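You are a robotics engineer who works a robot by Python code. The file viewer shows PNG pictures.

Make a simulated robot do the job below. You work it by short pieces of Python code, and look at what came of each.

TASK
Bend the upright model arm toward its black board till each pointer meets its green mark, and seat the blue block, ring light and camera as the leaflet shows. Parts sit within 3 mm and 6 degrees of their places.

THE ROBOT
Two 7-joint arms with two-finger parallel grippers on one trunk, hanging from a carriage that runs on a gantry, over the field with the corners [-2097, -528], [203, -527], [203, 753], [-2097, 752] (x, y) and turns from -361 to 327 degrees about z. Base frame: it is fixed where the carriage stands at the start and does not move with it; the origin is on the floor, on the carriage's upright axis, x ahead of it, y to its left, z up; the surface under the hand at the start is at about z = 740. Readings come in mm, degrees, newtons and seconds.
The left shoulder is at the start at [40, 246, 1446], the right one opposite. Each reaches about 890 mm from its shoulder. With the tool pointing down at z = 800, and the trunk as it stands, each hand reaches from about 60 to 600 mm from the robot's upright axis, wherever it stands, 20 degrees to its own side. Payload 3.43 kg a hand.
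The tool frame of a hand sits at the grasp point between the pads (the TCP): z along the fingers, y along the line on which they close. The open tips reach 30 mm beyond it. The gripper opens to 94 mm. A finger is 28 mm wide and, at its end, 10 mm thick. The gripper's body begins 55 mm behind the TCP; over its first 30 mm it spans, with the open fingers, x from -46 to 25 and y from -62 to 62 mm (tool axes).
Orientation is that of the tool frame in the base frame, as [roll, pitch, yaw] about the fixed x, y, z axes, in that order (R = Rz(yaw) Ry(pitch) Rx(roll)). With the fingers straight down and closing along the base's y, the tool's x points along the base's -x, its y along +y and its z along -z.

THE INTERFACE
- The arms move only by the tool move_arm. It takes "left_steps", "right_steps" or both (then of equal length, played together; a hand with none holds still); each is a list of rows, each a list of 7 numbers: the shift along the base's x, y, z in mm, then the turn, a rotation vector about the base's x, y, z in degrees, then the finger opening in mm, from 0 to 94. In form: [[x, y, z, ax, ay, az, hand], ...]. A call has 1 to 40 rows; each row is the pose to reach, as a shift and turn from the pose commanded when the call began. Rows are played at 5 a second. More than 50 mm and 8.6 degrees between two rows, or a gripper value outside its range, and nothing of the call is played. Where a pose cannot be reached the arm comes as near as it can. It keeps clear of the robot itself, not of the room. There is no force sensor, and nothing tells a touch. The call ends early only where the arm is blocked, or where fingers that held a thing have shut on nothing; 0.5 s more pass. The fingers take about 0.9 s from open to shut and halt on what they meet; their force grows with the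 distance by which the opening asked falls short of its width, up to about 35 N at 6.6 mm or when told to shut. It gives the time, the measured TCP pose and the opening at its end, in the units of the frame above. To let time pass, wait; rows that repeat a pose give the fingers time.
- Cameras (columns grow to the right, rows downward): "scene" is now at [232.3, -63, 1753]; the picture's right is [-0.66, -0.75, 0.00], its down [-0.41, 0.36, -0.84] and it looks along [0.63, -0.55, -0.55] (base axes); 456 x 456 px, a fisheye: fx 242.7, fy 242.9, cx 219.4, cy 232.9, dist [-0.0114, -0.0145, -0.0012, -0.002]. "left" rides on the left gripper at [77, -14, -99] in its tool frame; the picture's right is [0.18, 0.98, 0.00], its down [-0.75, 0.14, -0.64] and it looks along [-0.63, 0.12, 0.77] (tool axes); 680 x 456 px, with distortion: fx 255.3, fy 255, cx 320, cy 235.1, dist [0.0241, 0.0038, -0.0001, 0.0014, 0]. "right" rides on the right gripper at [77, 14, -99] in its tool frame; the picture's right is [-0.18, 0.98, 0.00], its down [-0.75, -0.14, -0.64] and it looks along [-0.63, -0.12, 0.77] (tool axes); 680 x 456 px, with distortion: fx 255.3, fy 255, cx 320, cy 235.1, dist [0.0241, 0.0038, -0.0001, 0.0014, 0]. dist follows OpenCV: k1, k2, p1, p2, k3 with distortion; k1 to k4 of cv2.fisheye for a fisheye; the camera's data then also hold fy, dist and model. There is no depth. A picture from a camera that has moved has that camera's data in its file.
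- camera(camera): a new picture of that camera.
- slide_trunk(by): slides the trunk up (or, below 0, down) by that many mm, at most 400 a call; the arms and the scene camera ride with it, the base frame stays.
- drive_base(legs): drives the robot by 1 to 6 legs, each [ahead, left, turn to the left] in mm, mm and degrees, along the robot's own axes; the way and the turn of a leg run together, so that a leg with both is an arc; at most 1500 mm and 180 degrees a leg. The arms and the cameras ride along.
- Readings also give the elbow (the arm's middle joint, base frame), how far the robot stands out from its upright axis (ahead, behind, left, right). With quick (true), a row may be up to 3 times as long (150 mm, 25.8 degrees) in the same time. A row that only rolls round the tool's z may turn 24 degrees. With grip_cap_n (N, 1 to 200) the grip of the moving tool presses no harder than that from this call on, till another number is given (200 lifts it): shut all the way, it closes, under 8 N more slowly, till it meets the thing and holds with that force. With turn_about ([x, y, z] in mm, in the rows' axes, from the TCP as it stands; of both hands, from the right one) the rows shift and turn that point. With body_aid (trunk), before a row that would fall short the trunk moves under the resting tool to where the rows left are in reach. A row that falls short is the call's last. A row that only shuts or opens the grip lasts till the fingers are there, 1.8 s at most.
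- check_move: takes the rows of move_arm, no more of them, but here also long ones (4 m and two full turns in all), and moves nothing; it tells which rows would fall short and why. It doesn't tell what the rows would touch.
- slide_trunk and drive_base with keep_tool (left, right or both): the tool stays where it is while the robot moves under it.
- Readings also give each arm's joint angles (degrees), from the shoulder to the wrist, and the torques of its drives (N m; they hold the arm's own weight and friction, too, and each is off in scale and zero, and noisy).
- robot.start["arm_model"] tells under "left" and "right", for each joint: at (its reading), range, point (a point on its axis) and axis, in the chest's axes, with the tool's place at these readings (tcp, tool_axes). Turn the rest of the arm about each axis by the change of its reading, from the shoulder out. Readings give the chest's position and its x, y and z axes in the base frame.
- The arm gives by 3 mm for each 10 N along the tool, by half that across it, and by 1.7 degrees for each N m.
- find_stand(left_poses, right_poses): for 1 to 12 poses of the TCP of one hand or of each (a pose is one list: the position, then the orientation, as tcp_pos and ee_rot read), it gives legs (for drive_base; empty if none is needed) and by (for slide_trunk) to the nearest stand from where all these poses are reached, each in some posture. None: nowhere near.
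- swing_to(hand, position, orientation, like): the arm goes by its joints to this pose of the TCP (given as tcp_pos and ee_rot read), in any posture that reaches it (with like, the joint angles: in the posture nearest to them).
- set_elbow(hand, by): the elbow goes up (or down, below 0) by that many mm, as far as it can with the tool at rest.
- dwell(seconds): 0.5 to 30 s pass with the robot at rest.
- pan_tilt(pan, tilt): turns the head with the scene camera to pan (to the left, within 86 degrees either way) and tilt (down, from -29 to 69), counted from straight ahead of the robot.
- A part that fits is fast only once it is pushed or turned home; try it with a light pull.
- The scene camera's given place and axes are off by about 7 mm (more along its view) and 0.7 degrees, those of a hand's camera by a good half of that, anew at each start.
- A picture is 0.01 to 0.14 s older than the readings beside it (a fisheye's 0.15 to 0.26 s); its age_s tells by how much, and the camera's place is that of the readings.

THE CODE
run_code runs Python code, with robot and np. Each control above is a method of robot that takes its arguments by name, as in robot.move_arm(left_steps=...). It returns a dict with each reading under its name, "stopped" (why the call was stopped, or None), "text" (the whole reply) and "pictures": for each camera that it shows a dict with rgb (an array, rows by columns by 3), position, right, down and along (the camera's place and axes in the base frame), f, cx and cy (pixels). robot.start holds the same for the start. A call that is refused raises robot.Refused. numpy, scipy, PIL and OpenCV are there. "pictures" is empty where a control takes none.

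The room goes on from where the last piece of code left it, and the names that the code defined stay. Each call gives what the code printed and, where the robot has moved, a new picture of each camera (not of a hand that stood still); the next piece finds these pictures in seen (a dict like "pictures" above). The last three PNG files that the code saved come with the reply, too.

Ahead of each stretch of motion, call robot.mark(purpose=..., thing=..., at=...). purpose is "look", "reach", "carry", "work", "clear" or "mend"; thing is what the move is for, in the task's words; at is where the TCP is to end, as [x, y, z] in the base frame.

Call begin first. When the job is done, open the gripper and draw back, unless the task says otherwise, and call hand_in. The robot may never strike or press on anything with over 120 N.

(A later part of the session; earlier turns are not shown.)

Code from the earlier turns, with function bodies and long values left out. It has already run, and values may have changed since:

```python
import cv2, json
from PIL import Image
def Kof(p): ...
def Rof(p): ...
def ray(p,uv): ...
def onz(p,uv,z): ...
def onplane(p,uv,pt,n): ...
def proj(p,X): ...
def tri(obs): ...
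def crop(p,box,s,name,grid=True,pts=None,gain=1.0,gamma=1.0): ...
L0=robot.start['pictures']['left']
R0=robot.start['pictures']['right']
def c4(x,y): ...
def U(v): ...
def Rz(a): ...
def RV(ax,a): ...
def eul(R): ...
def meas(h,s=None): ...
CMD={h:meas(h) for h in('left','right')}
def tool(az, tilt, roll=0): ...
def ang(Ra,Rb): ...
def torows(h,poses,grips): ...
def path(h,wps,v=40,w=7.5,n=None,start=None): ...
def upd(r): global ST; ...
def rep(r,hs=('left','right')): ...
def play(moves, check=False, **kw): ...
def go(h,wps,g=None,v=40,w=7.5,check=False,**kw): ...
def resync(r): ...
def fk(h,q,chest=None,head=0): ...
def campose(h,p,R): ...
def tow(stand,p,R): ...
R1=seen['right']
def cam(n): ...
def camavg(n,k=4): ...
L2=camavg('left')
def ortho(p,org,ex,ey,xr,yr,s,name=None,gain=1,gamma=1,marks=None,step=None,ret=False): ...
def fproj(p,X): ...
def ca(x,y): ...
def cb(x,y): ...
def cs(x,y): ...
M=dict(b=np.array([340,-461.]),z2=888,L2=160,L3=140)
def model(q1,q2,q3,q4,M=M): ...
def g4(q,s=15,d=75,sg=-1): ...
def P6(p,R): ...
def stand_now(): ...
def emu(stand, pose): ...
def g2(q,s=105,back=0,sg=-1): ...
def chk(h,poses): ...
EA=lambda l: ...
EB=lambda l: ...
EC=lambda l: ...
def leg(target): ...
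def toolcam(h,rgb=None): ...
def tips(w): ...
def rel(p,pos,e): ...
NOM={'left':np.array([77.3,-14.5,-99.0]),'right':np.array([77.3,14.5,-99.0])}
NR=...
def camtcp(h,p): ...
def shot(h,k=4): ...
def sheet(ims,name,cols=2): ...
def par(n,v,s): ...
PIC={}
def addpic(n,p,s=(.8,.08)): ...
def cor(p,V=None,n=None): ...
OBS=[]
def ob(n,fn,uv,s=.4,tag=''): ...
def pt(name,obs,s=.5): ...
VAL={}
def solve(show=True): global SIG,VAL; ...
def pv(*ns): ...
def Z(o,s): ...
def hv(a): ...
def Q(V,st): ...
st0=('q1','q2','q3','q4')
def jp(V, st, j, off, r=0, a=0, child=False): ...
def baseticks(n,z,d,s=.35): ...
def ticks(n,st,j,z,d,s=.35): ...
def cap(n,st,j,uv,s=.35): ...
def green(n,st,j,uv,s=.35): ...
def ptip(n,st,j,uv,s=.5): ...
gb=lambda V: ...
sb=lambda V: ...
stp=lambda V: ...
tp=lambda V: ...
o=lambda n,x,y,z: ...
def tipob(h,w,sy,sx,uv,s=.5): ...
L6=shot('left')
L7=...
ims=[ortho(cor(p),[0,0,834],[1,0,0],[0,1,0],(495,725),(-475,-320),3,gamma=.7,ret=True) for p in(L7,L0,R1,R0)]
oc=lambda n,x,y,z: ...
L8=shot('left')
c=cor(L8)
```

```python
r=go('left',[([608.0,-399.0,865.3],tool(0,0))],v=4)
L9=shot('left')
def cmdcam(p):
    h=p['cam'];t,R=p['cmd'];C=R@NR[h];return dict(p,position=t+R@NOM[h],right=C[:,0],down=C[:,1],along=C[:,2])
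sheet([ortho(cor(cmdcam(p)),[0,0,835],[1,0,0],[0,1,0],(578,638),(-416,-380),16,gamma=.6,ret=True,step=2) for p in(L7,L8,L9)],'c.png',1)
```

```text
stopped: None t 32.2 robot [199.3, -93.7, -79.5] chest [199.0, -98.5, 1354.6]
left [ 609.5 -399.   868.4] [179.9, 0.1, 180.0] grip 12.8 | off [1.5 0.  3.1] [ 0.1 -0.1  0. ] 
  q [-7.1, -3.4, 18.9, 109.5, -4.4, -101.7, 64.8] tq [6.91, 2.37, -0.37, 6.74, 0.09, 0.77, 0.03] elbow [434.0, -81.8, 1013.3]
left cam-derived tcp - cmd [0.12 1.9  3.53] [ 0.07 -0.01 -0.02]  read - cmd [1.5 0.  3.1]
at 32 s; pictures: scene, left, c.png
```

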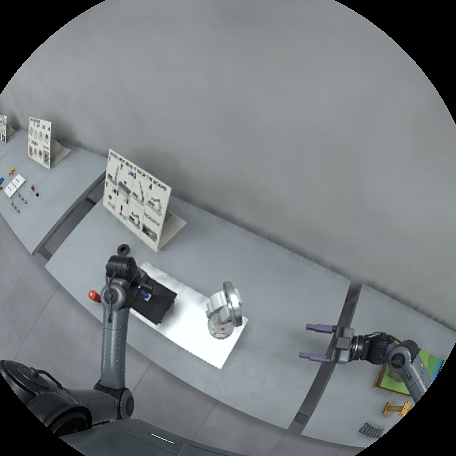

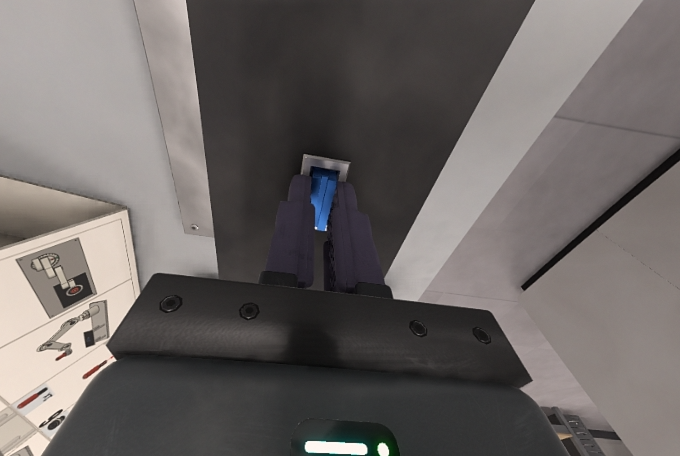

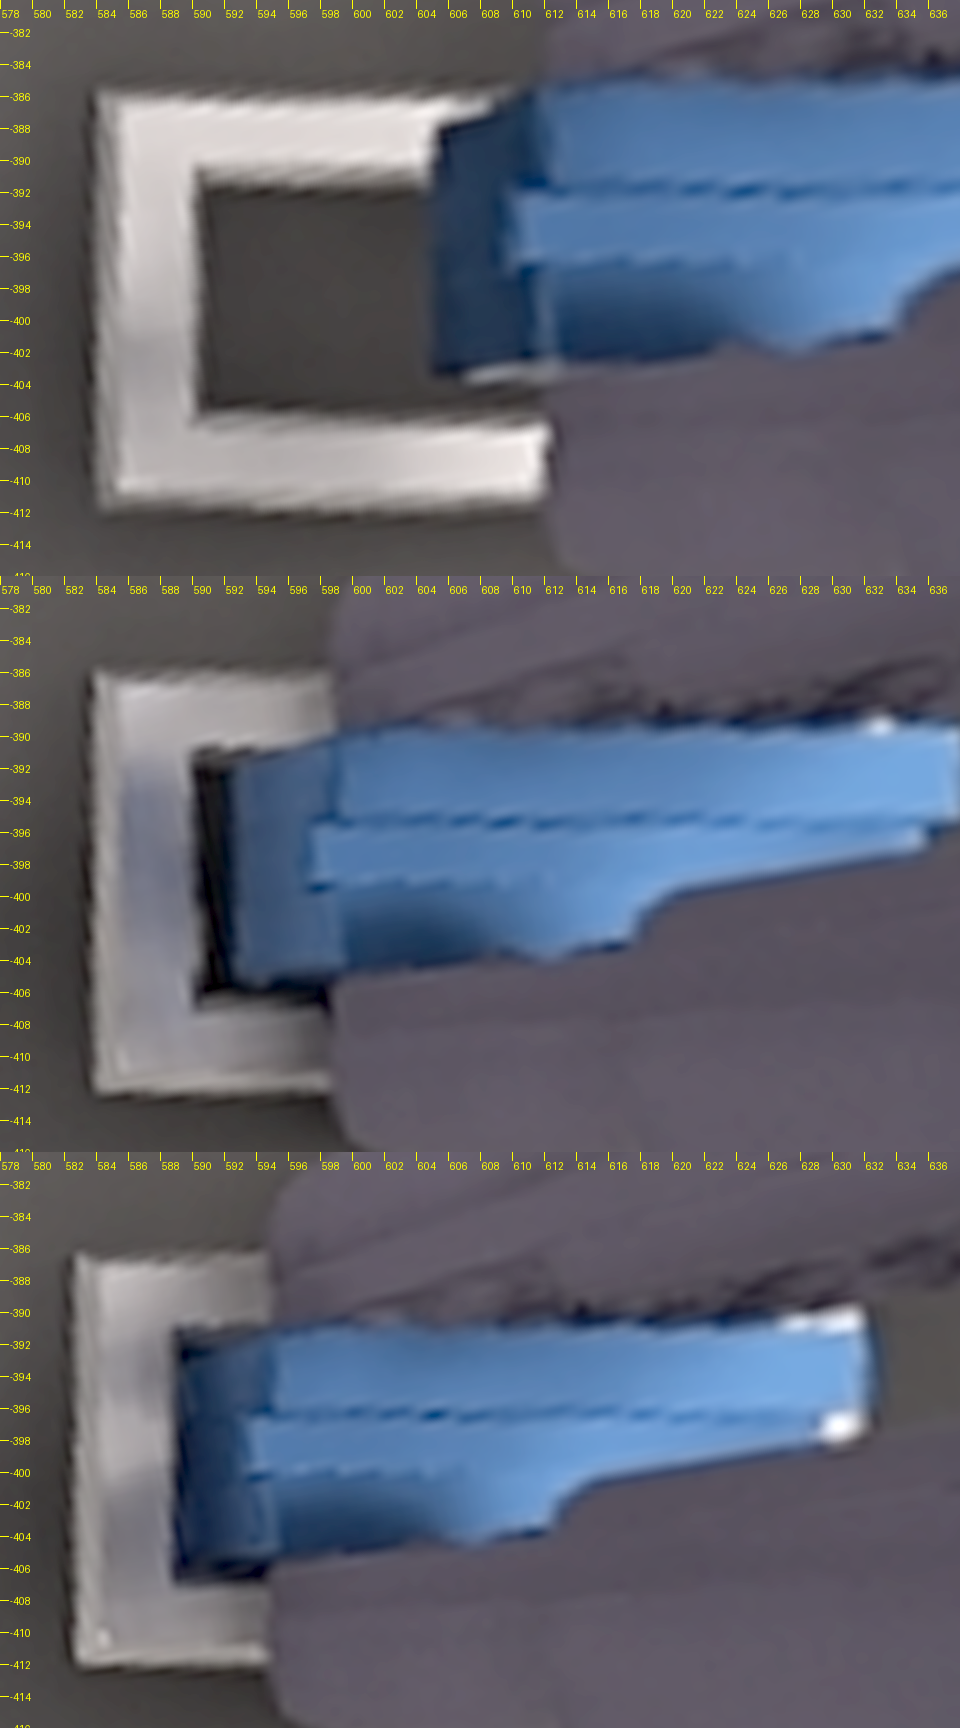

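```python
robot.mark(purpose="work",thing="blue block",at=[608,-399,866])
r=go('left',[([608.0,-399.0,860.5],tool(0,0))],v=3)
L10=shot('left')
def shift(a,b,box,mode=cv2.MOTION_TRANSLATION):
    g=lambda p:cv2.cvtColor(p['rgb'],cv2.COLOR_RGB2GRAY).astype(np.float32)
    A=g(a)[box[1]:box[3],box[0]:box[2]];W=np.array([[1,0,box[0]],[0,1,box[1]]],np.float32)
    m=cv2.matchTemplate(g(b)[max(0,box[1]-12):box[3]+12,max(0,box[0]-12):box[2]+12],A,cv2.TM_CCOEFF_NORMED);l=cv2.minMaxLoc(m)[3]
    W[0,2]=max(0,box[0]-12)+l[0];W[1,2]=max(0,box[1]-12)+l[1]
    cc,W=cv2.findTransformECC(A,g(b),W,mode,(3,100,1e-5),None,1);return np.array([W[0,2]-box[0],W[1,2]-box[1]])
def edge(p,a,b,ch=None):
    # strongest edge on the segment a->b (sub-pixel)
    from scipy.ndimage import map_coordinates,gaussian_filter1d
    a=np.array(a,float);b=np.array(b,float);n=int(np.linalg.norm(b-a)*10);t=np.linspace(0,1,n)[:,None];P=a+t*(b-a)
    g=p['rgb'].astype(float).mean(2) if ch is None else ch(p['rgb'].astype(float))
    v=map_coordinates(g,[P[:,1],P[:,0]],order=3);d=np.abs(gaussian_filter1d(v,6,order=1,mode='nearest'));return P[np.argmax(d)]
def bw(p):
    c=cor(cmdcam(p));ys=[]
    for y in(-333.5,-463.5):
        ys.append(np.mean([onz(c,edge(p,*fproj(c,[[x,y-5,831],[x,y+5,831]])),831)[1] for x in np.arange(560,620,3)]))
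    h=c['position'][2]-831;return h/(ys[0]-ys[1])
ks=[bw(p) for p in(L7,L8,L9,L10)];print(np.array(ks)*130,'camera height over the board, if it is 130 wide')
sheet([Image.fromarray(p['rgb']).crop((290,145,360,240)).resize((630,855),Image.BICUBIC).point(lambda v:255*(v/255)**.6) for p in(L9,L10)],'c.png',2)
```

```text
stopped: None t 32.9 robot [199.3, -93.8, -79.5] chest [199.3, -98.8, 1354.5]
left [ 608.3 -398.7  866.7] [-179.9, 0.2, 180.0] grip 12.7 | off [0.3 0.3 6.2] [-0.1 -0.2 -0. ] 
  q [-7.3, -3.3, 18.7, 109.4, -4.3, -101.4, 64.9] tq [4.33, 1.72, 0.21, 3.52, 0.0, 1.03, -0.01] elbow [438.6, -82.8, 1012.5]
left cam-derived tcp - cmd [1.08 1.21 7.1 ] [-0.06 -0.16  0.01]  read - cmd [0.3 0.3 6.2]
[162.76 138.76 134.18 132.99] camera height over the board, if it is 130 wide
at 33 s; pictures: scene, c.png
```

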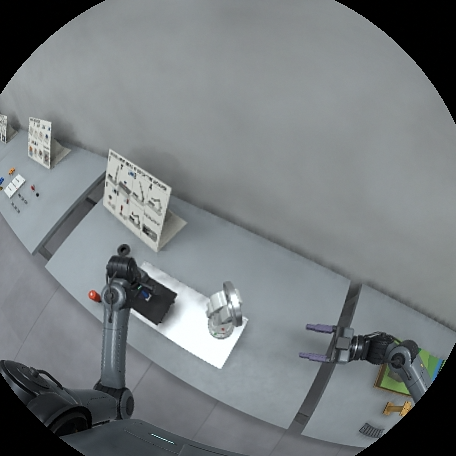

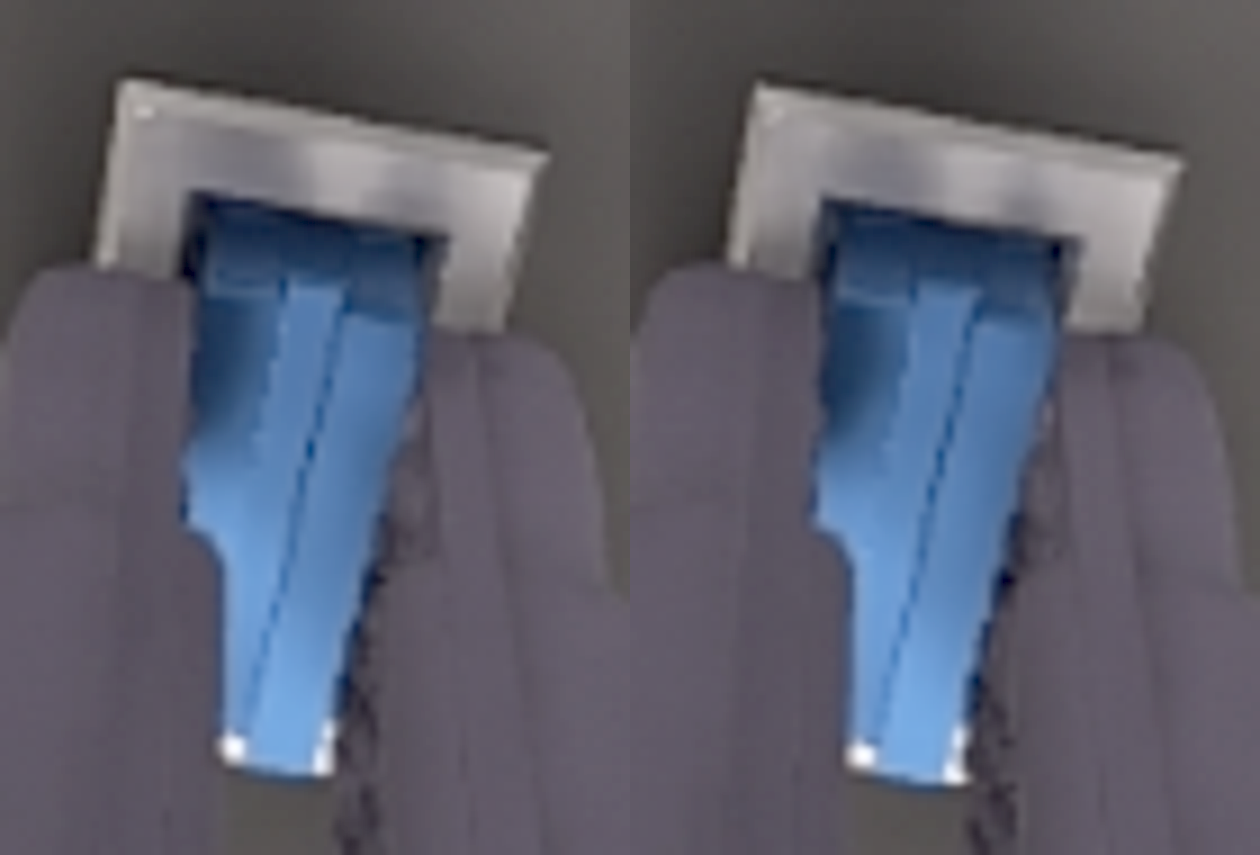

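```python
robot.mark(purpose="clear",thing="blue block",at=[608,-399,897])
R_=tool(0,0);P=lambda z:(np.array([608,-399,z]),R_)
r=play({'left':([P(864.),P(866.5),P(866.5),P(866.5),P(867.),P(871.),P(880.),P(891.),P(897.)],[0,32,32,32,32,32,32,32,32])})
L11=shot('left')
sheet([ortho(cor(cmdcam(L11)),[0,0,z],[1,0,0],[0,1,0],(578,643),(-416,-380),16,gamma=.6,ret=True,step=2) for z in(837.5,845.7)],'c.png',1)
```

```text
stopped: None t 34.9 robot [199.4, -93.8, -79.5] chest [199.1, -98.8, 1354.4]
left [ 607.4 -397.2  896.5] [-179.9, 0.2, 180.0] grip 31.6 | off [-0.6  1.8 -0.5] [-0.1 -0.2 -0. ] 
  q [-6.1, -4.3, 20.0, 113.6, -7.1, -106.4, 66.1] tq [8.03, 1.76, -0.99, 8.49, 0.06, -0.21, 0.01] elbow [432.4, -91.2, 1015.3]
left cam-derived tcp - cmd [-1.33  2.21 -0.07] [ 0.05 -0.16  0.02]  read - cmd [-0.6  1.8 -0.5]
at 35 s; pictures: scene, left, c.png
```

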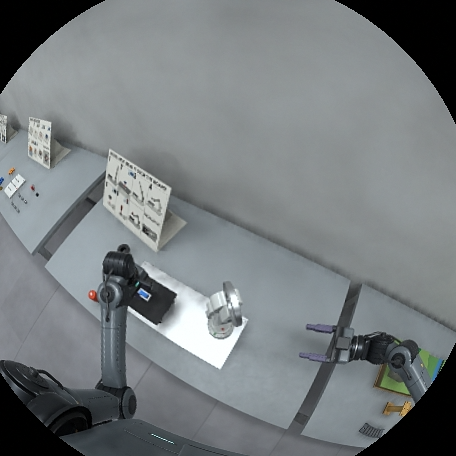

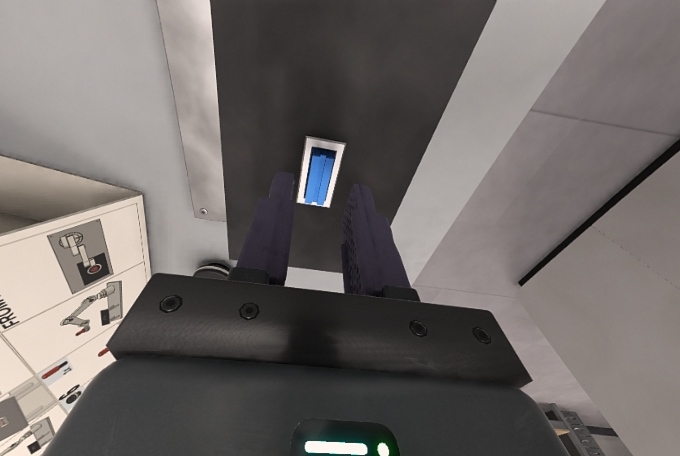

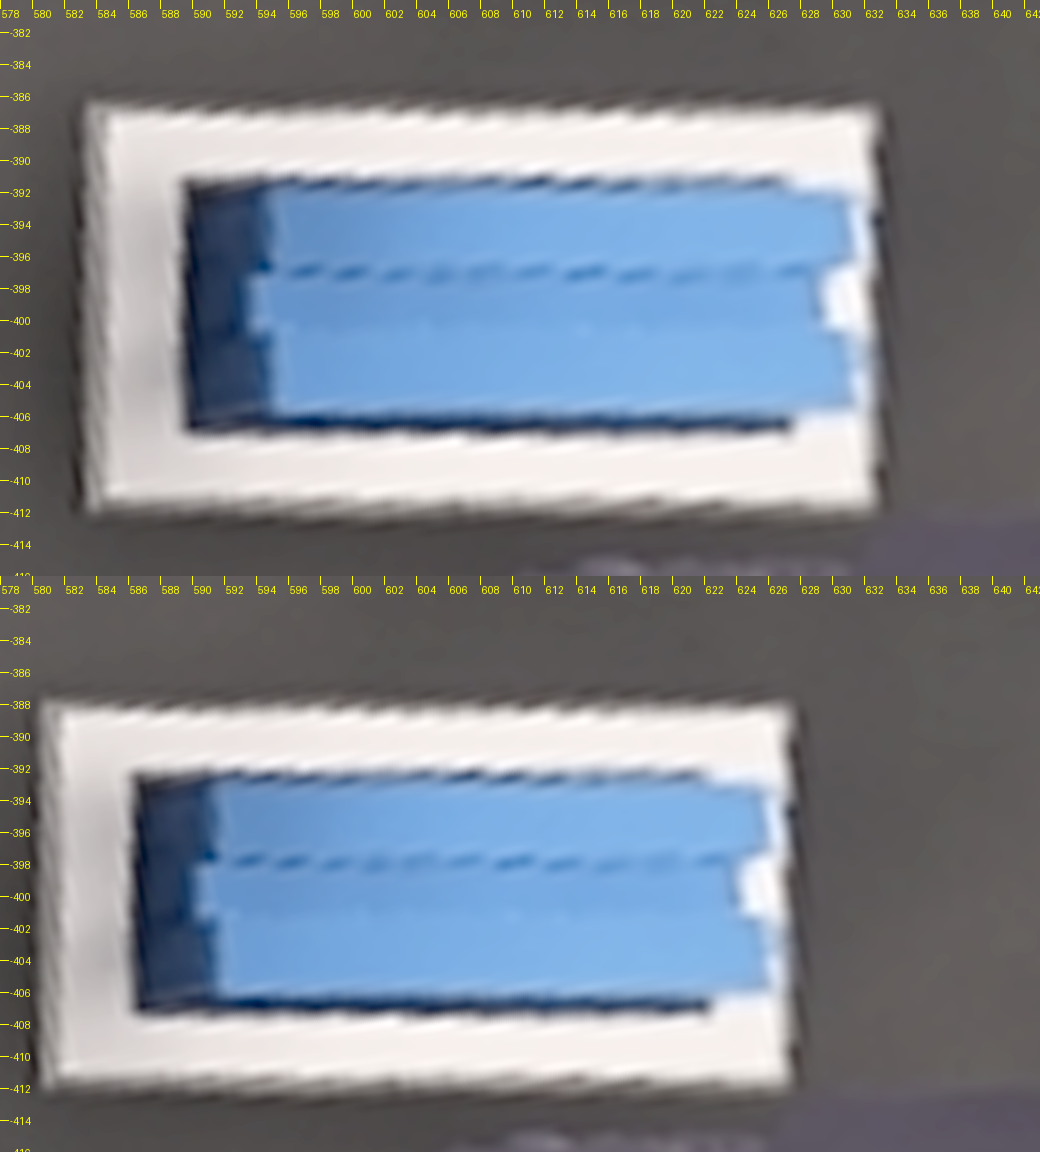

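```python
M.update(b=VAL['b'].copy(),z2=VAL['z2']+.5,L2=159.5,L3=139.8)
SB=[198,30,-68,1355]
OB=([350,-300,950],tool(-95,54))
post=[g4((90,30,0,0),s=5,d=120),g4((90,30,0,0),s=5,d=74),g4((90,30,45,0),s=5,d=74),g4((90,30,90,0),s=5,d=74),g4((90,30,90,-30),s=5,d=74),g4((90,30,90,-30),s=5,d=160)]
chk('left',EB([OB]+post))
chk('left',EB([([410,-290,1000],tool(-105,88,-90))]+post))
chk('right',EB([g2((135,0,0,0),back=85),g2((135,0,0,0),back=-14),g2((90,0,0,0),back=-14),g2((90,30,0,0),back=-14),g2((90,30,0,0),back=100)]))
```

```text
left every row is in reach
left left hand would fall short: row 1, 2, 3, 4, 5, 6, 7 (row 1: the arm would meet the robot's body; short by 201.0 mm and 64.0 degrees; another posture of the arm reaches the last pose; with body_aid the robot looks for a place from which the rows are in reach)
right every row is in reach
at 35 s; pictures: scene
```

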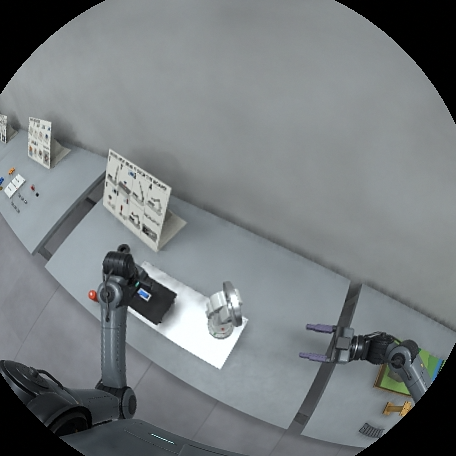

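```python
G2=g2((135,0,0,0),back=-14)
robot.mark(purpose="reach",thing="model arm",at=[float(x) for x in G2[0]])
r=robot.drive_base(legs=[leg(SB)]);resync(r)
a=[OB];pg=g2((135,0,0,0),back=85)
b=[(0.5*(CMD['right'][0]+pg[0])-12*hv(45),tool(36,82)),pg]
n=max(len(path('left',a)),len(path('right',b)))
mv={'left':(path('left',a,n=n),80),'right':(path('right',b,n=n),62)}
r=play(mv,check=True)
if 'fall short' not in r['text']:
    r=play(mv,grip_cap_n=200)
    L12=shot('left');R4=shot('right')
    crop(L12,(270,0,450,200),6,'a.png',gamma=.8);crop(R4,(230,0,430,290),4,'b.png')
```

```text
stopped: None t 36.5 robot [196.6, 25.3, -68.1] chest [197.5, 25.2, 1355.9]
left [ 658.6 -184.8  896.7] [180.0, 0.2, -168.3] grip 31.6 | off [0. 0. 0.] [0. 0. 0.] 
  q [-6.1, -4.2, 20.0, 113.5, -7.1, -106.3, 66.0] tq [8.0, 1.46, -0.38, 8.81, -0.05, -0.13, -0.07] elbow [425.4, 82.3, 1013.7]
right [ 150.9 -381.3  989.4] [179.4, 67.9, -158.7] grip 69.8 | off [0. 0. 0.] [0. 0. 0.] 
  q [26.1, 69.8, -57.6, 108.8, -35.7, 34.5, 30.3] tq [10.7, 11.31, 7.9, 5.07, 0.97, 0.78, -0.14] elbow [-273.9, -288.2, 1236.0]
every row is in reach
stopped: None t 40.6 robot [196.5, 25.7, -68.1] chest [196.4, 26.7, 1354.2]
left [ 350.2 -298.1  949.3] [179.7, 54.1, 84.7] grip 80.0 | off [ 0.2  1.9 -0.7] [-0.12 -0.17 -0.06] 
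  q [53.6, 31.7, -124.7, 122.6, 58.9, -60.6, 41.0] tq [11.19, -0.13, 5.28, 6.42, 0.73, 0.53, 0.04] elbow [672.0, -74.4, 1163.3]
right [ 273.4 -511.2  996.3] [-110.2, 89.9, -65.2] grip 62.2 | off [ 1.09 -1.38  0.42] [-0.09 -0.04  0.  ] 
  q [67.8, 20.3, -109.6, 35.2, -44.2, 98.8, 12.4] tq [23.34, 2.52, 4.98, -0.09, 0.05, 1.0, -0.19] elbow [13.3, -414.7, 1218.4]
left cam-derived tcp - cmd [-0.06  1.98 -0.3 ] [ 0.03 -0.2  -0.07]  read - cmd [ 0.2  1.9 -0.7]
right cam-derived tcp - cmd [ 1.19 -1.71  0.01] [-0.12 -0.08  0.04]  read - cmd [ 1.09 -1.38  0.42]
at 41 s; pictures: scene, right, left, a.png, b.png
```

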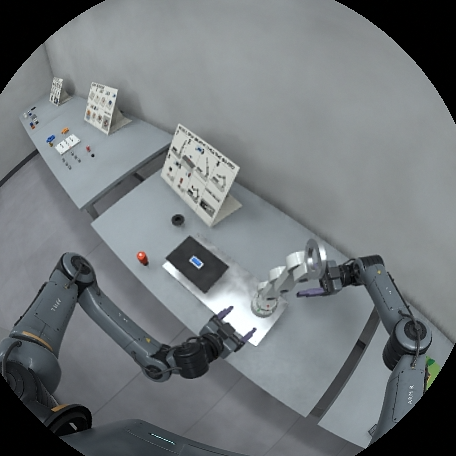

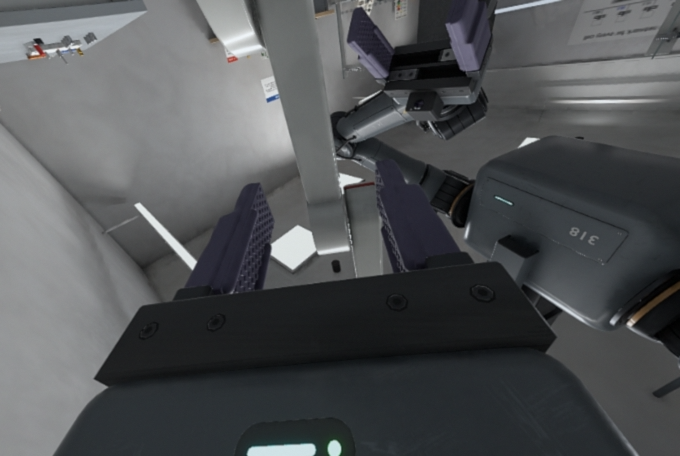

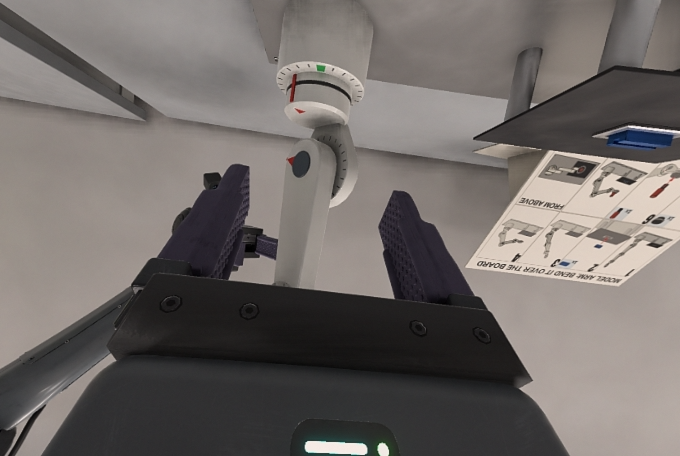

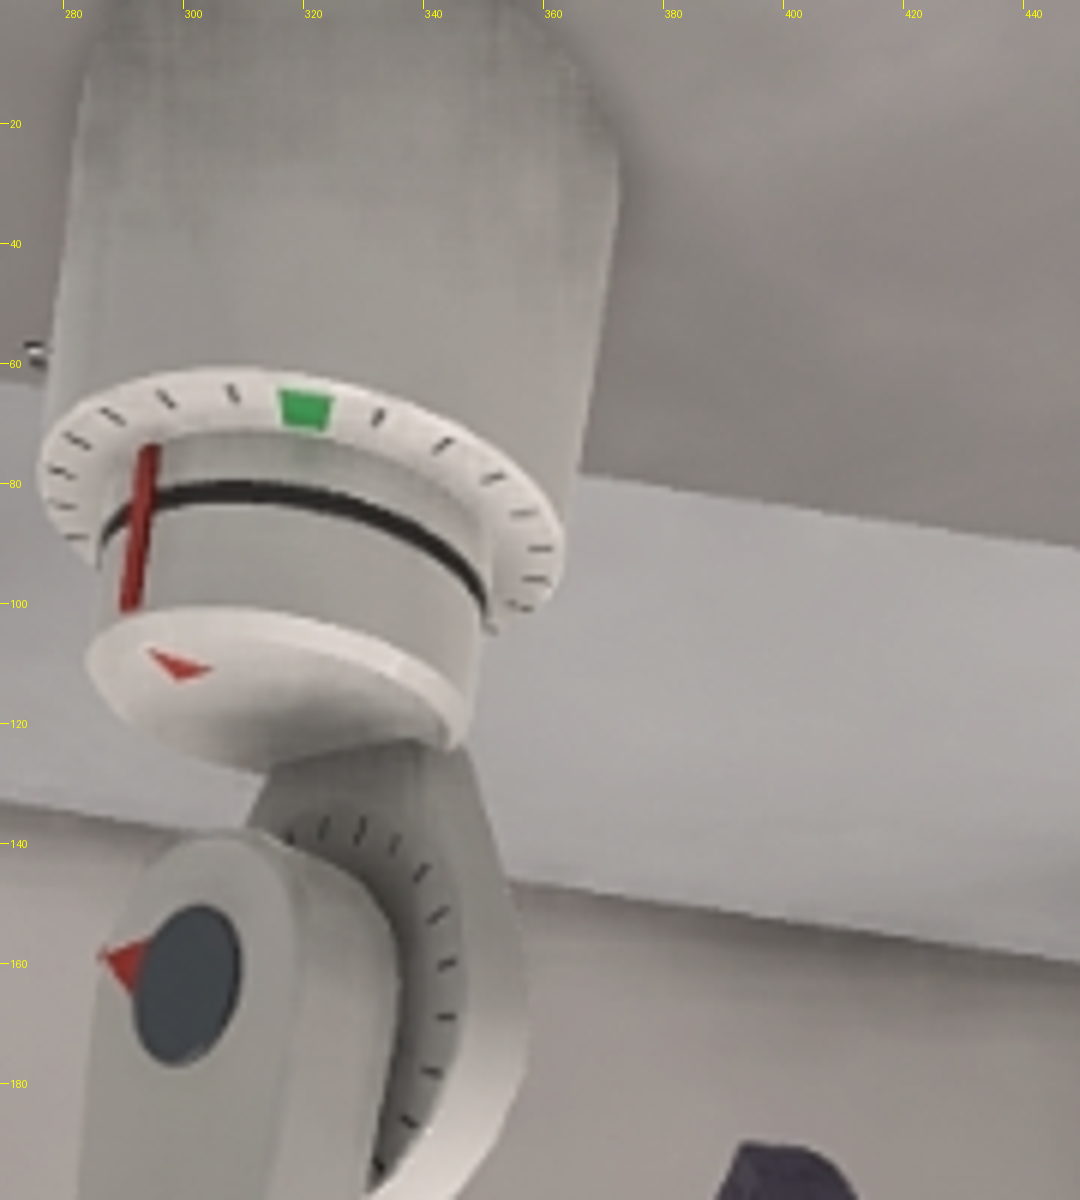

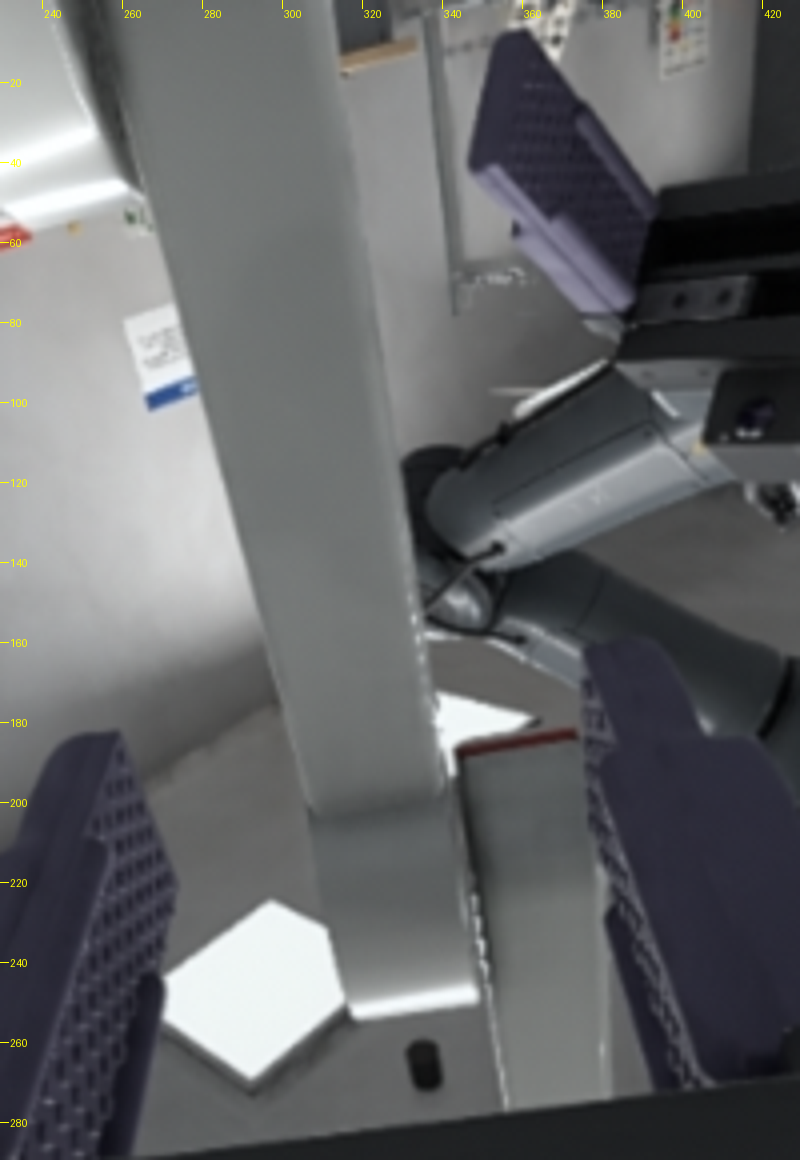

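```python
addpic('L12',L12);addpic('R4',R4)
z=Z((270,0),6)
baseticks('L12',z,{1:(233,393),2:(166,400),3:(112,415),4:(76,439),5:(60,471),6:(63,506),7:(76,537),-1:(378,416),-2:(443,445),-3:(494,478),-4:(525,513),-5:(540,548),-6:(537,579),-7:(520,606)})
ob('L12',gb,z(305,411),.3,'gb');ob('L12',sb,z(151,445),.4,'sb');ob('L12',stp,z(129,612),.4,'st')
cap('L12',st0,2,z(185,986));ptip('L12',st0,2,z(102,957))
ticks('L12',st0,2,z,{-1:(361,831),-2:(394,845),-3:(421,873),-4:(437,914),-5:(447,963),-6:(446,1017),-7:(432,1072),-8:(410,1123)})
z=Z((230,0),4)
tipob('right',62.2,-1,1,z(121,731));tipob('right',62.2,-1,-1,z(179,882),.8);tipob('right',62.2,1,1,z(580,646))
ob('R4',lambda V:jp(V,st0,3,V['e3']+.5,V['s3'],0,True),z(457,751),.5,'strip3');par('s3',23,1.5)
solve();pv('m_left','m_right','b','zb','z2','q1','g1','L2','L3','c2','e2','c3','e3','c4','e4','a2','g2','g3','ph2','s3')
m=model(135,0,0,0)
ortho(cor(R4,n='R4'),np.r_[VAL['b'],0]-25*m['f'],-m['n'],[0,0,1],(-50,50),(900,1080),6,'a.png')
ortho(cor(L2,n='L2'),np.r_[VAL['b'],0]+12*m['n'],-m['f'],[0,0,1],(-50,50),(850,1060),5,'b.png')
ortho(cor(L2,n='L2'),np.r_[VAL['b'],0]+63*m['n'],-m['f'],[0,0,1],(-50,50),(1140,1310),6,'c.png')
```

```text
cost 364.42066577832463 n 326
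L2 57 rms 0.93 [-0.59  1.42  0.55  0.07  0.02 -0.03] [('tp', [1.0, 1.4]), ('t2_-9', [-1.7, -3.8]), ('t2_-8', [-2.1, -2.7]), ('t2_-7', [-3.0, -1.5]), ('t2_-6', [-2.8, -0.3]), ('t2_-5', [-2.7, 1.1]), ('t2_-4', [-2.8, 1.8]), ('t2_-3', [-2.3, 2.7]), ('t2_-2', [-1.8, 2.6]), ('cap2', [0.9, -0.1])]
R3 23 rms 0.49 [0.26 0.25 0.13 0.02 0.01 0.05] [('bt13', [0.9, 0.4]), ('tp', [-1.5, -2.3])]
S0 8 rms 0.26 [ 0.22  0.07 -0.19  0.02 -0.01 -0.02] []
S1 5 rms 0.21 [ 0.21 -0.25  0.13 -0.04  0.02  0.06] []
S2 5 rms 0.25 [-0.33  0.03  0.08  0.02  0.02 -0.08] []
L0 4 rms 0.15 [-0.29 -0.55  0.4  -0.06 -0.02 -0.03] []
R0 4 rms 0.21 [-0.03  0.33  0.08  0.03  0.01  0.01] []
S3 3 rms 0.09 [-0.06  0.1  -0.04  0.02  0.02 -0.  ] []
L4 2 rms 0.08 [ 0.64  0.48 -0.31  0.02 -0.02  0.01] []
L5 2 rms 0.05 [ 0.13 -0.27 -0.13 -0.   -0.   -0.01] []
R2 2 rms 0.14 [-0.1   0.08 -0.17  0.01  0.02  0.  ] []
Tleft 7 rms 0.31 [ 0.09  0.08 -0.   -0.    0.    0.  ] []
L6 2 rms 0.19 [-0.67 -0.41  0.94 -0.03  0.   -0.01] []
L7 4 rms 0.16 [ 1.03  1.1   0.48  0.03 -0.03 -0.  ] []
R1 4 rms 0.19 [ 0.16 -0.29  0.01 -0.03 -0.03 -0.  ] []
L12 27 rms 1.17 [-0.34 -2.27 -2.07  0.    0.04 -0.02] [('cap2', [-0.3, 0.9]), ('t2_-1', [-3.1, 0.2]), ('t2_-2', [-2.8, -0.7]), ('t2_-3', [-2.3, -1.5]), ('t2_-4', [-1.1, -2.4]), ('t2_-5', [-0.6, -2.8]), ('t2_-6', [0.0, -3.0]), ('t2_-7', [0.9, -2.9]), ('t2_-8', [1.4, -2.7])]
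Tright 3 rms 0.30 [ 0.02 -0.14 -0.06  0.   -0.    0.  ] []
R4 1 rms 0.06 [-0.2   0.14  0.07 -0.   -0.01  0.01] []
m_left [ 0.31 -2.5  -0.07 -0.46  0.03  0.18] +- [0.48 0.62 0.67 0.12 0.1  0.09]
m_right [-0.78  1.43  3.54  0.1   0.27  0.35] +- [0.57 0.65 0.99 0.11 0.12 0.1 ]
b [ 333.01 -449.06] +- [0.56 0.6 ]
zb 811.26 +- 0.72
z2 890.31 +- 0.66
q1 135.17 +- 0.32
g1 90.16 +- 0.17
L2 159.6 +- 0.51
L3 139.19 +- 0.69
c2 12.58 +- 0.34
e2 -14.76 +- 0.38
c3 40.18 +- 0.55
e3 12.12 +- 0.55
c4 63.25 +- 1.04
e4 39.62 +- 1.14
a2 74.6 +- 0.99
g2 105.46 +- 0.88
g3 89.62 +- 1.36
ph2 6.82 +- 0.53
s3 23.26 +- 1.01
at 41 s; pictures: a.png, b.png, c.png
```

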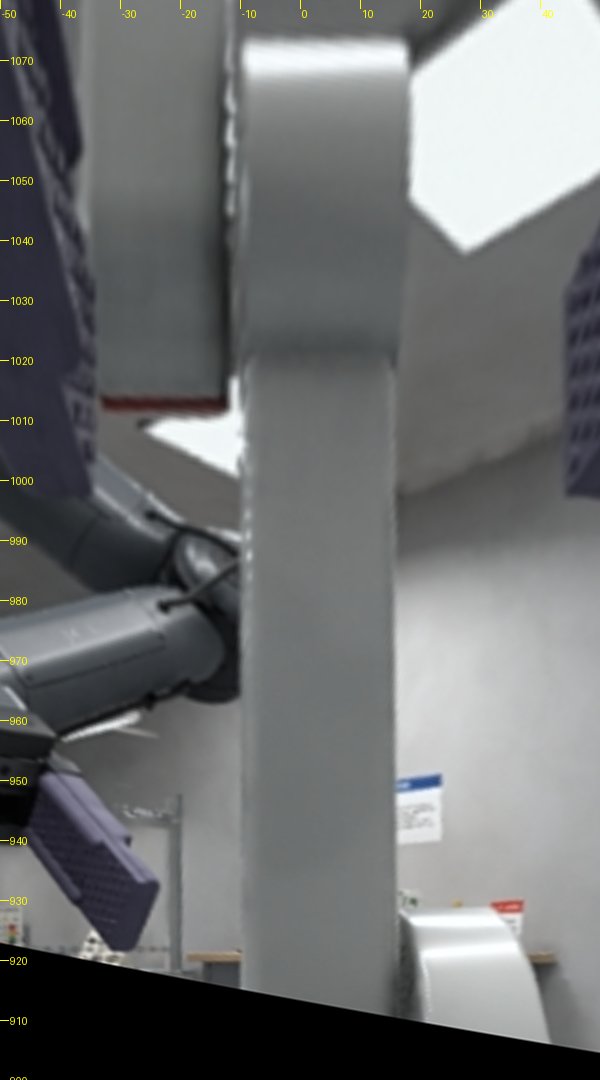

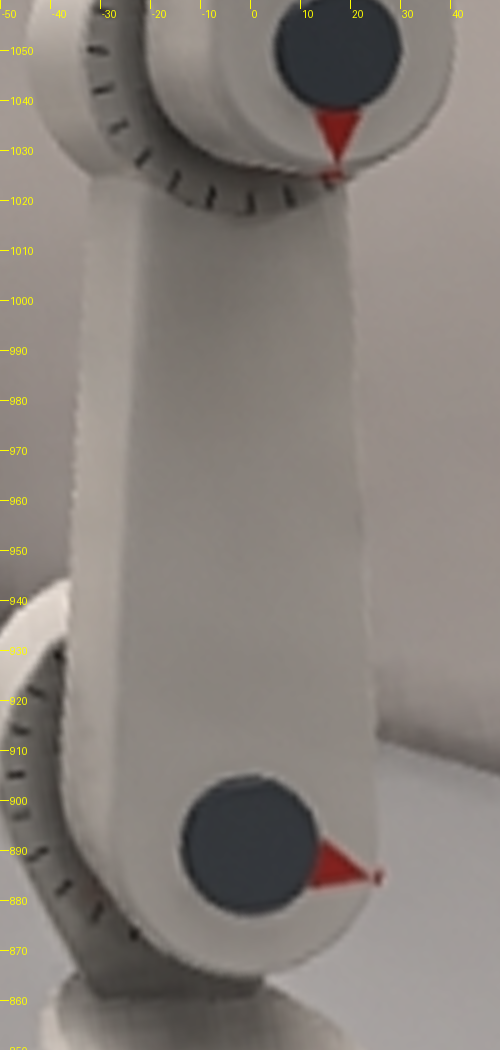

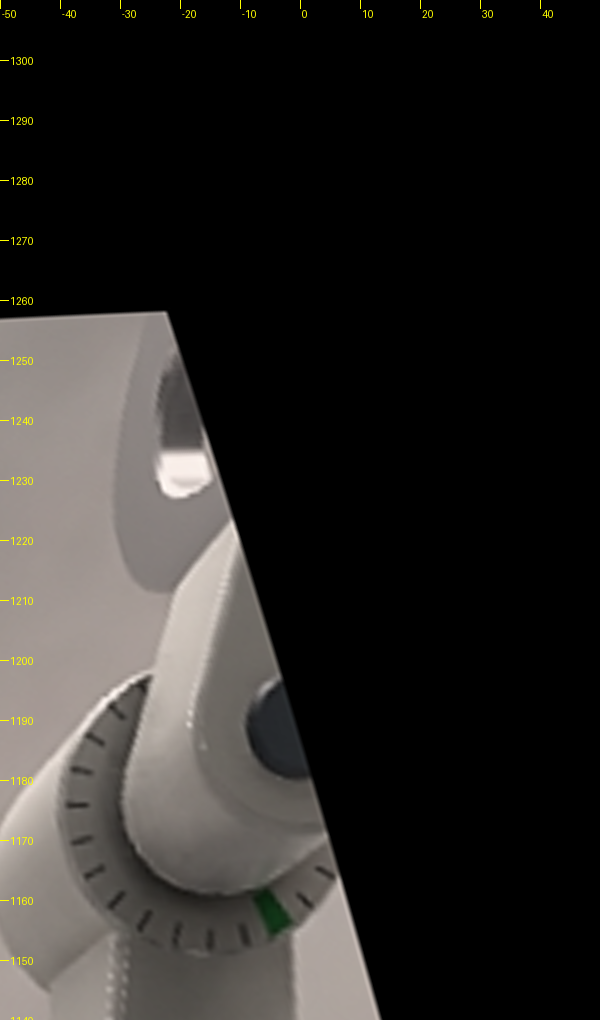

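```python
OBS[:]=[o_ for o_ in OBS if not(o_[0]=='L2' and o_[4].startswith('t2_')) and o_[4]!='tp']
ticks('L2',st0,2,cb,{-8:(349,491),-7:(373,506),-6:(402,514),-5:(429,514),-4:(456,506),-3:(482,493),-2:(502,472),-1:(517,450)})
solve();pv('m_left','m_right','b','zb','z2','q1','g1','L2','L3','c2','e2','c3','e3','c4','e4','a2','g2','g3','ph2','s3','frame','ring')
ortho(cor(R4,n='R4'),np.r_[VAL['b'],0]-22*m['f'],-m['n'],[0,0,1],(-50,50),(950,1040),10,'a.png',step=5)
```

```text
cost 52.85859118947722 n 322
L2 56 rms 0.19 [-0.23  0.19 -0.47  0.03  0.02 -0.02] []
R3 22 rms 0.24 [ 0.14  0.07  0.26  0.02 -0.    0.04] []
S0 8 rms 0.26 [ 0.18  0.04 -0.2   0.02 -0.   -0.03] []
S1 5 rms 0.22 [ 0.23 -0.28  0.13 -0.04  0.01  0.07] []
S2 5 rms 0.25 [-0.31  0.02  0.06  0.02  0.01 -0.07] []
L0 4 rms 0.16 [-0.14 -0.2   0.21 -0.03 -0.02  0.  ] []
R0 4 rms 0.21 [-0.15  0.3  -0.03  0.02  0.02  0.01] []
S3 3 rms 0.11 [-0.1   0.12 -0.02  0.03  0.01  0.  ] []
L4 2 rms 0.06 [ 0.79  0.4   0.    0.01 -0.03  0.02] []
L5 2 rms 0.07 [ 0.03 -0.36 -0.26 -0.    0.   -0.01] []
R2 2 rms 0.13 [-0.12  0.04 -0.16  0.01  0.02 -0.  ] []
Tleft 7 rms 0.27 [ 0.13 -0.05  0.14 -0.    0.    0.  ] []
L6 2 rms 0.13 [-0.86 -0.5   0.58 -0.02  0.01 -0.01] []
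L7 4 rms 0.15 [ 0.76  0.63  0.23  0.02 -0.02 -0.  ] []
R1 4 rms 0.19 [ 0.1  -0.3  -0.03 -0.03 -0.02 -0.01] []
L12 27 rms 0.18 [-0.2  -0.27 -0.38 -0.01 -0.02 -0.02] []
Tright 3 rms 0.28 [-0.   -0.04 -0.07  0.   -0.    0.  ] []
R4 1 rms 0.03 [-0.1   0.05  0.06  0.   -0.    0.  ] []
m_left [ 0.76 -1.5  -1.4  -0.29 -0.08  0.19] +- [0.47 0.61 0.66 0.12 0.1  0.09]
m_right [-0.63  1.91  2.24  0.13  0.17  0.31] +- [0.57 0.65 0.98 0.11 0.12 0.1 ]
b [ 332.83 -449.88] +- [0.56 0.6 ]
zb 810.76 +- 0.72
z2 890.34 +- 0.64
q1 134.83 +- 0.31
g1 89.98 +- 0.16
L2 159.1 +- 0.47
L3 139.64 +- 0.69
c2 12.85 +- 0.32
e2 -15.41 +- 0.27
c3 40.56 +- 0.54
e3 12.26 +- 0.55
c4 63.86 +- 1.04
e4 40.19 +- 1.14
a2 74.91 +- 0.89
g2 104.91 +- 0.81
g3 91.14 +- 1.33
ph2 0.23 +- 0.3
s3 23.23 +- 1.0
frame [ 609.36 -397.92  834.43] +- [0.74 0.59 0.87]
ring [ 839.9  -510.04  764.89] +- [0.88 1.09 1.37]
at 41 s; pictures: a.png
```

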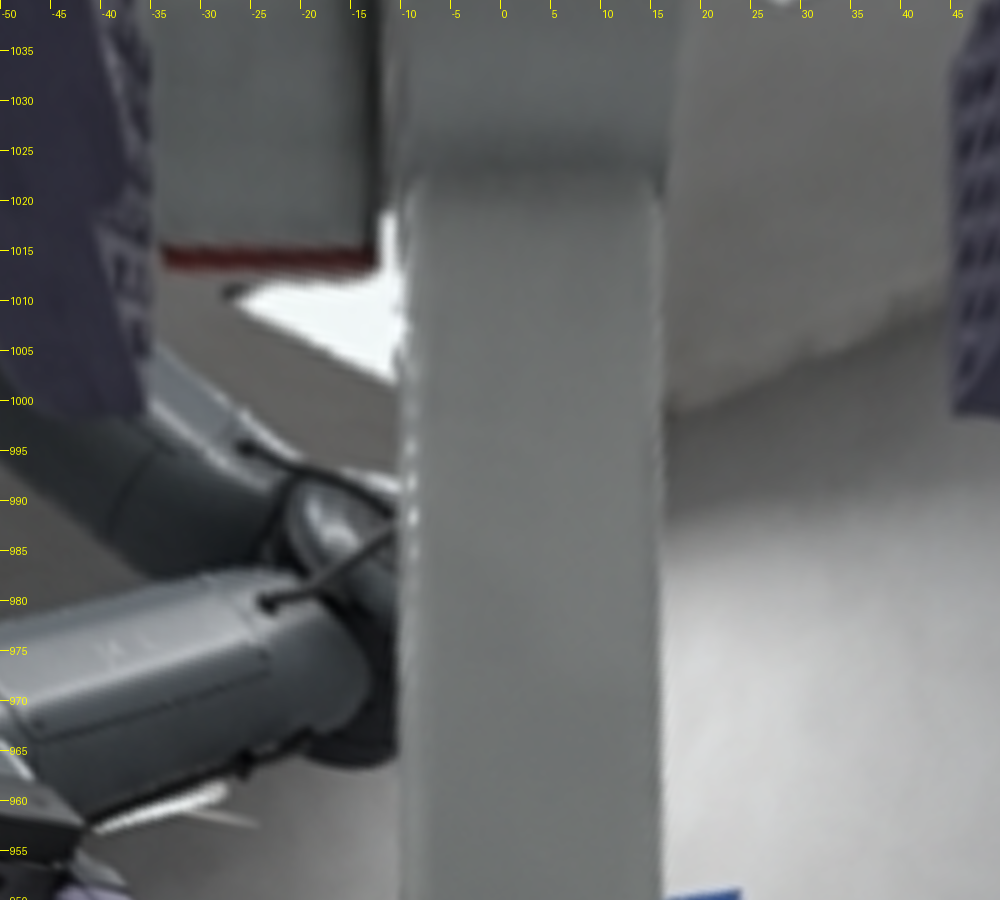

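```python
CMD['right']=(CMD['right'][0]+[1.1,-1.5,.2],CMD['right'][1]);CMD['left']=(CMD['left'][0]+[.1,1.9,-.5],CMD['left'][1])
M.update(b=VAL['b'].copy(),z2=890.6,L2=159.4,L3=139.8)
DR=-1.2*hv(135)
def G2(q1,q2,back=-13):
    p,R=g2((q1,q2,0,0),s=103,back=back);return p+DR-1.7*hv(q1),R
r=go('right',[G2(135,0)],v=22)
r=play({'right':([CMD['right']],0)})
R5=shot('right');L13=shot('left')
crop(L13,(230,40,410,290),4,'a.png',gamma=.8)
```

```text
stopped: None t 42.6 robot [196.5, 25.7, -68.1] chest [196.4, 26.8, 1354.7]
right [ 343.3 -442.2  994.2] [-106.9, 89.8, -61.8] grip 62.2 | off [-0.78  0.54  0.6 ] [-0.18 -0.09  0.1 ] 
  q [61.7, 20.0, -90.2, 46.9, -58.9, 77.7, 5.0] tq [22.45, 1.43, 6.55, 2.93, 0.03, 1.02, -0.14] elbow [10.5, -404.4, 1196.2]
stopped: None t 43.5 robot [196.5, 25.7, -68.1] chest [196.5, 26.8, 1354.7]
right [ 343.5 -442.1  994.2] [-103.7, 89.9, -58.6] grip 30.4 | off [-0.58  0.64  0.6 ] [-0.09 -0.05  0.1 ] 
  q [61.7, 20.0, -90.2, 46.9, -58.9, 77.7, 5.0] tq [22.69, 2.0, 6.3, 3.1, 0.02, 1.1, -0.19] elbow [10.5, -404.4, 1196.2]
right cam-derived tcp - cmd [-1.69  0.82  0.6 ] [-0.12 -0.16  0.05]  read - cmd [-0.58  0.64  0.6 ]
left cam-derived tcp - cmd [0.36 0.08 0.5 ] [ 0.07 -0.16 -0.02]  read - cmd [0.6 0.  0.1]
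at 44 s; pictures: scene, right, a.png
```

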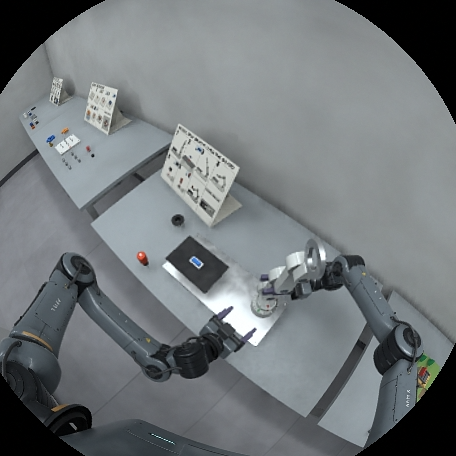

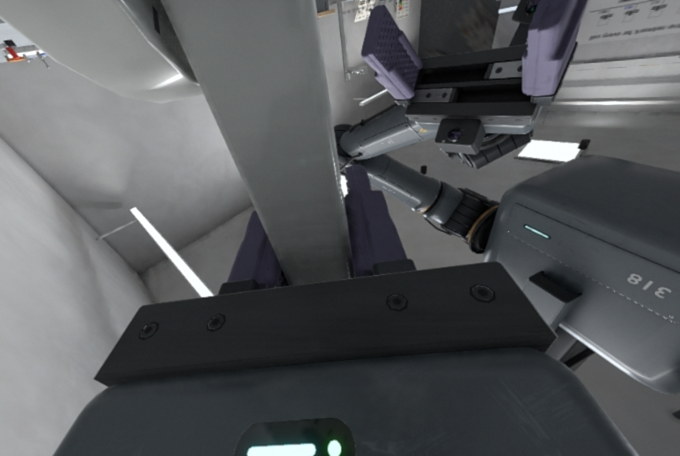

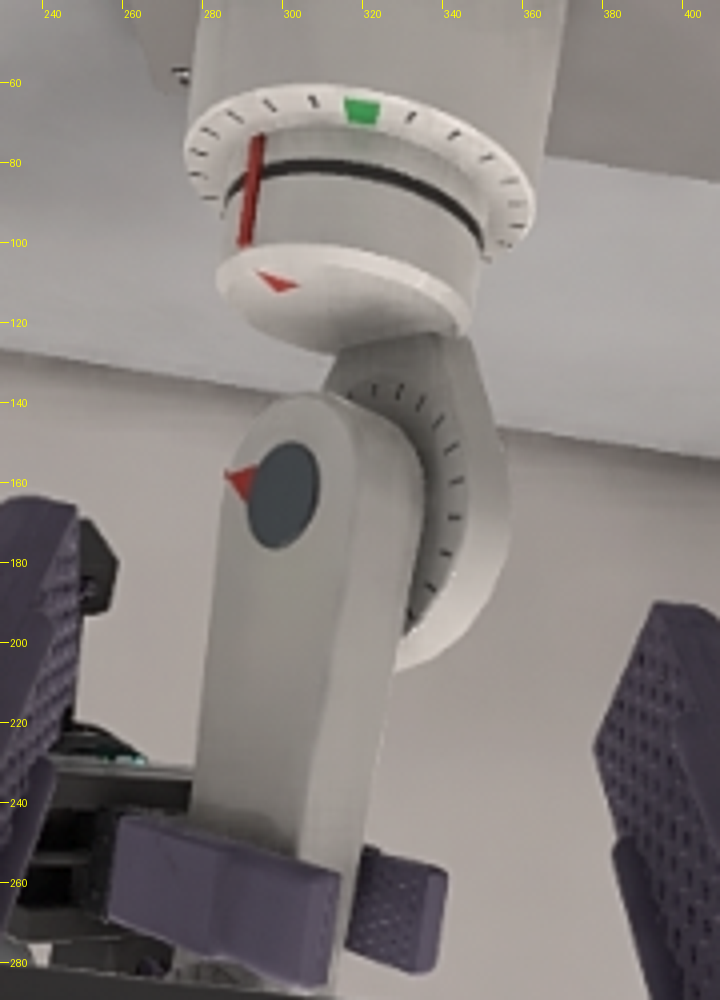

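```python
def ease(n,e=3):
    k=np.arange(n)+.5;sp=np.minimum(1,np.minimum(k,n-k)/min(e,n/2));return np.cumsum(sp)/sp.sum()
robot.mark(purpose="work",thing="model arm",at=[float(x) for x in G2(90,0)[0]])
poses=[G2(135-45*s,0) for s in ease(13)]
r=play({'right':(poses,0)})
L14=shot('left');R6=shot('right')
crop(L14,(230,40,410,290),4,'a.png',gamma=.8)
def colmask(p,col):
    a=p['rgb'].astype(float);r_,g_,b_=a[...,0],a[...,1],a[...,2]
    if col=='red': return np.clip(((r_-g_)/(r_+g_+1)-.12)/.25,0,1)
    return np.clip(((g_-r_)/(r_+g_+1)-.02)/.2,0,1)
from scipy.ndimage import map_coordinates
def scan(p,c,fn,angs,col):
    w=np.array([map_coordinates(colm[col],fproj(c,fn(a))[:,::-1].T,order=1).mean() for colm in [{col:colmask(p,col)}] for a in angs])
    if w.max()<.05: return None
    k=w>w.max()*.5;return round(float((angs*w*k).sum()/(w*k).sum()),1),round(float(k.sum()*(angs[1]-angs[0])),1)
def basedial(p,n=None):
    c=cor(p,n=n);V=VAL;A=np.arange(40,160,.25)
    g=scan(p,c,lambda a:np.array([np.r_[V['b'],V['zb']]+r*hv(a) for r in(38,40,42)]),A,'green')
    s=scan(p,c,lambda a:np.array([np.r_[V['b'],V['zb']+z]+V['rs']*hv(a) for z in(3,5,12,16,20)]),A,'red')
    print('base green (angle,width)',g,'pointer',s)
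basedial(L13);basedial(L14)
```

```text
stopped: None t 46.3 robot [196.6, 25.7, -68.1] chest [197.4, 25.6, 1355.0]
right [ 347.4 -451.8  996.1] [174.2, 88.9, 175.4] grip 30.4 | off [0.72 0.63 2.5 ] [0.1 1.1 1.2] 
  q [14.5, 30.2, -33.8, 90.2, -34.7, 22.1, 24.5] tq [13.27, 4.22, 5.32, 8.61, 0.79, 1.25, -0.21] elbow [-121.2, -255.1, 1069.3]
left cam-derived tcp - cmd [ 0.09 -0.42 -0.95] [ 0.05 -0.14 -0.05]  read - cmd [ 0.  -1.9 -0.5]
right cam-derived tcp - cmd [0.19 0.5  1.05] [0.08 1.05 1.13]  read - cmd [0.72 0.63 2.5 ]
base green (angle,width) (89.6, 11.0) pointer (134.2, 9.0)
base green (angle,width) (90.2, 10.2) pointer (91.7, 6.5)
at 46 s; pictures: scene, right, a.png
```

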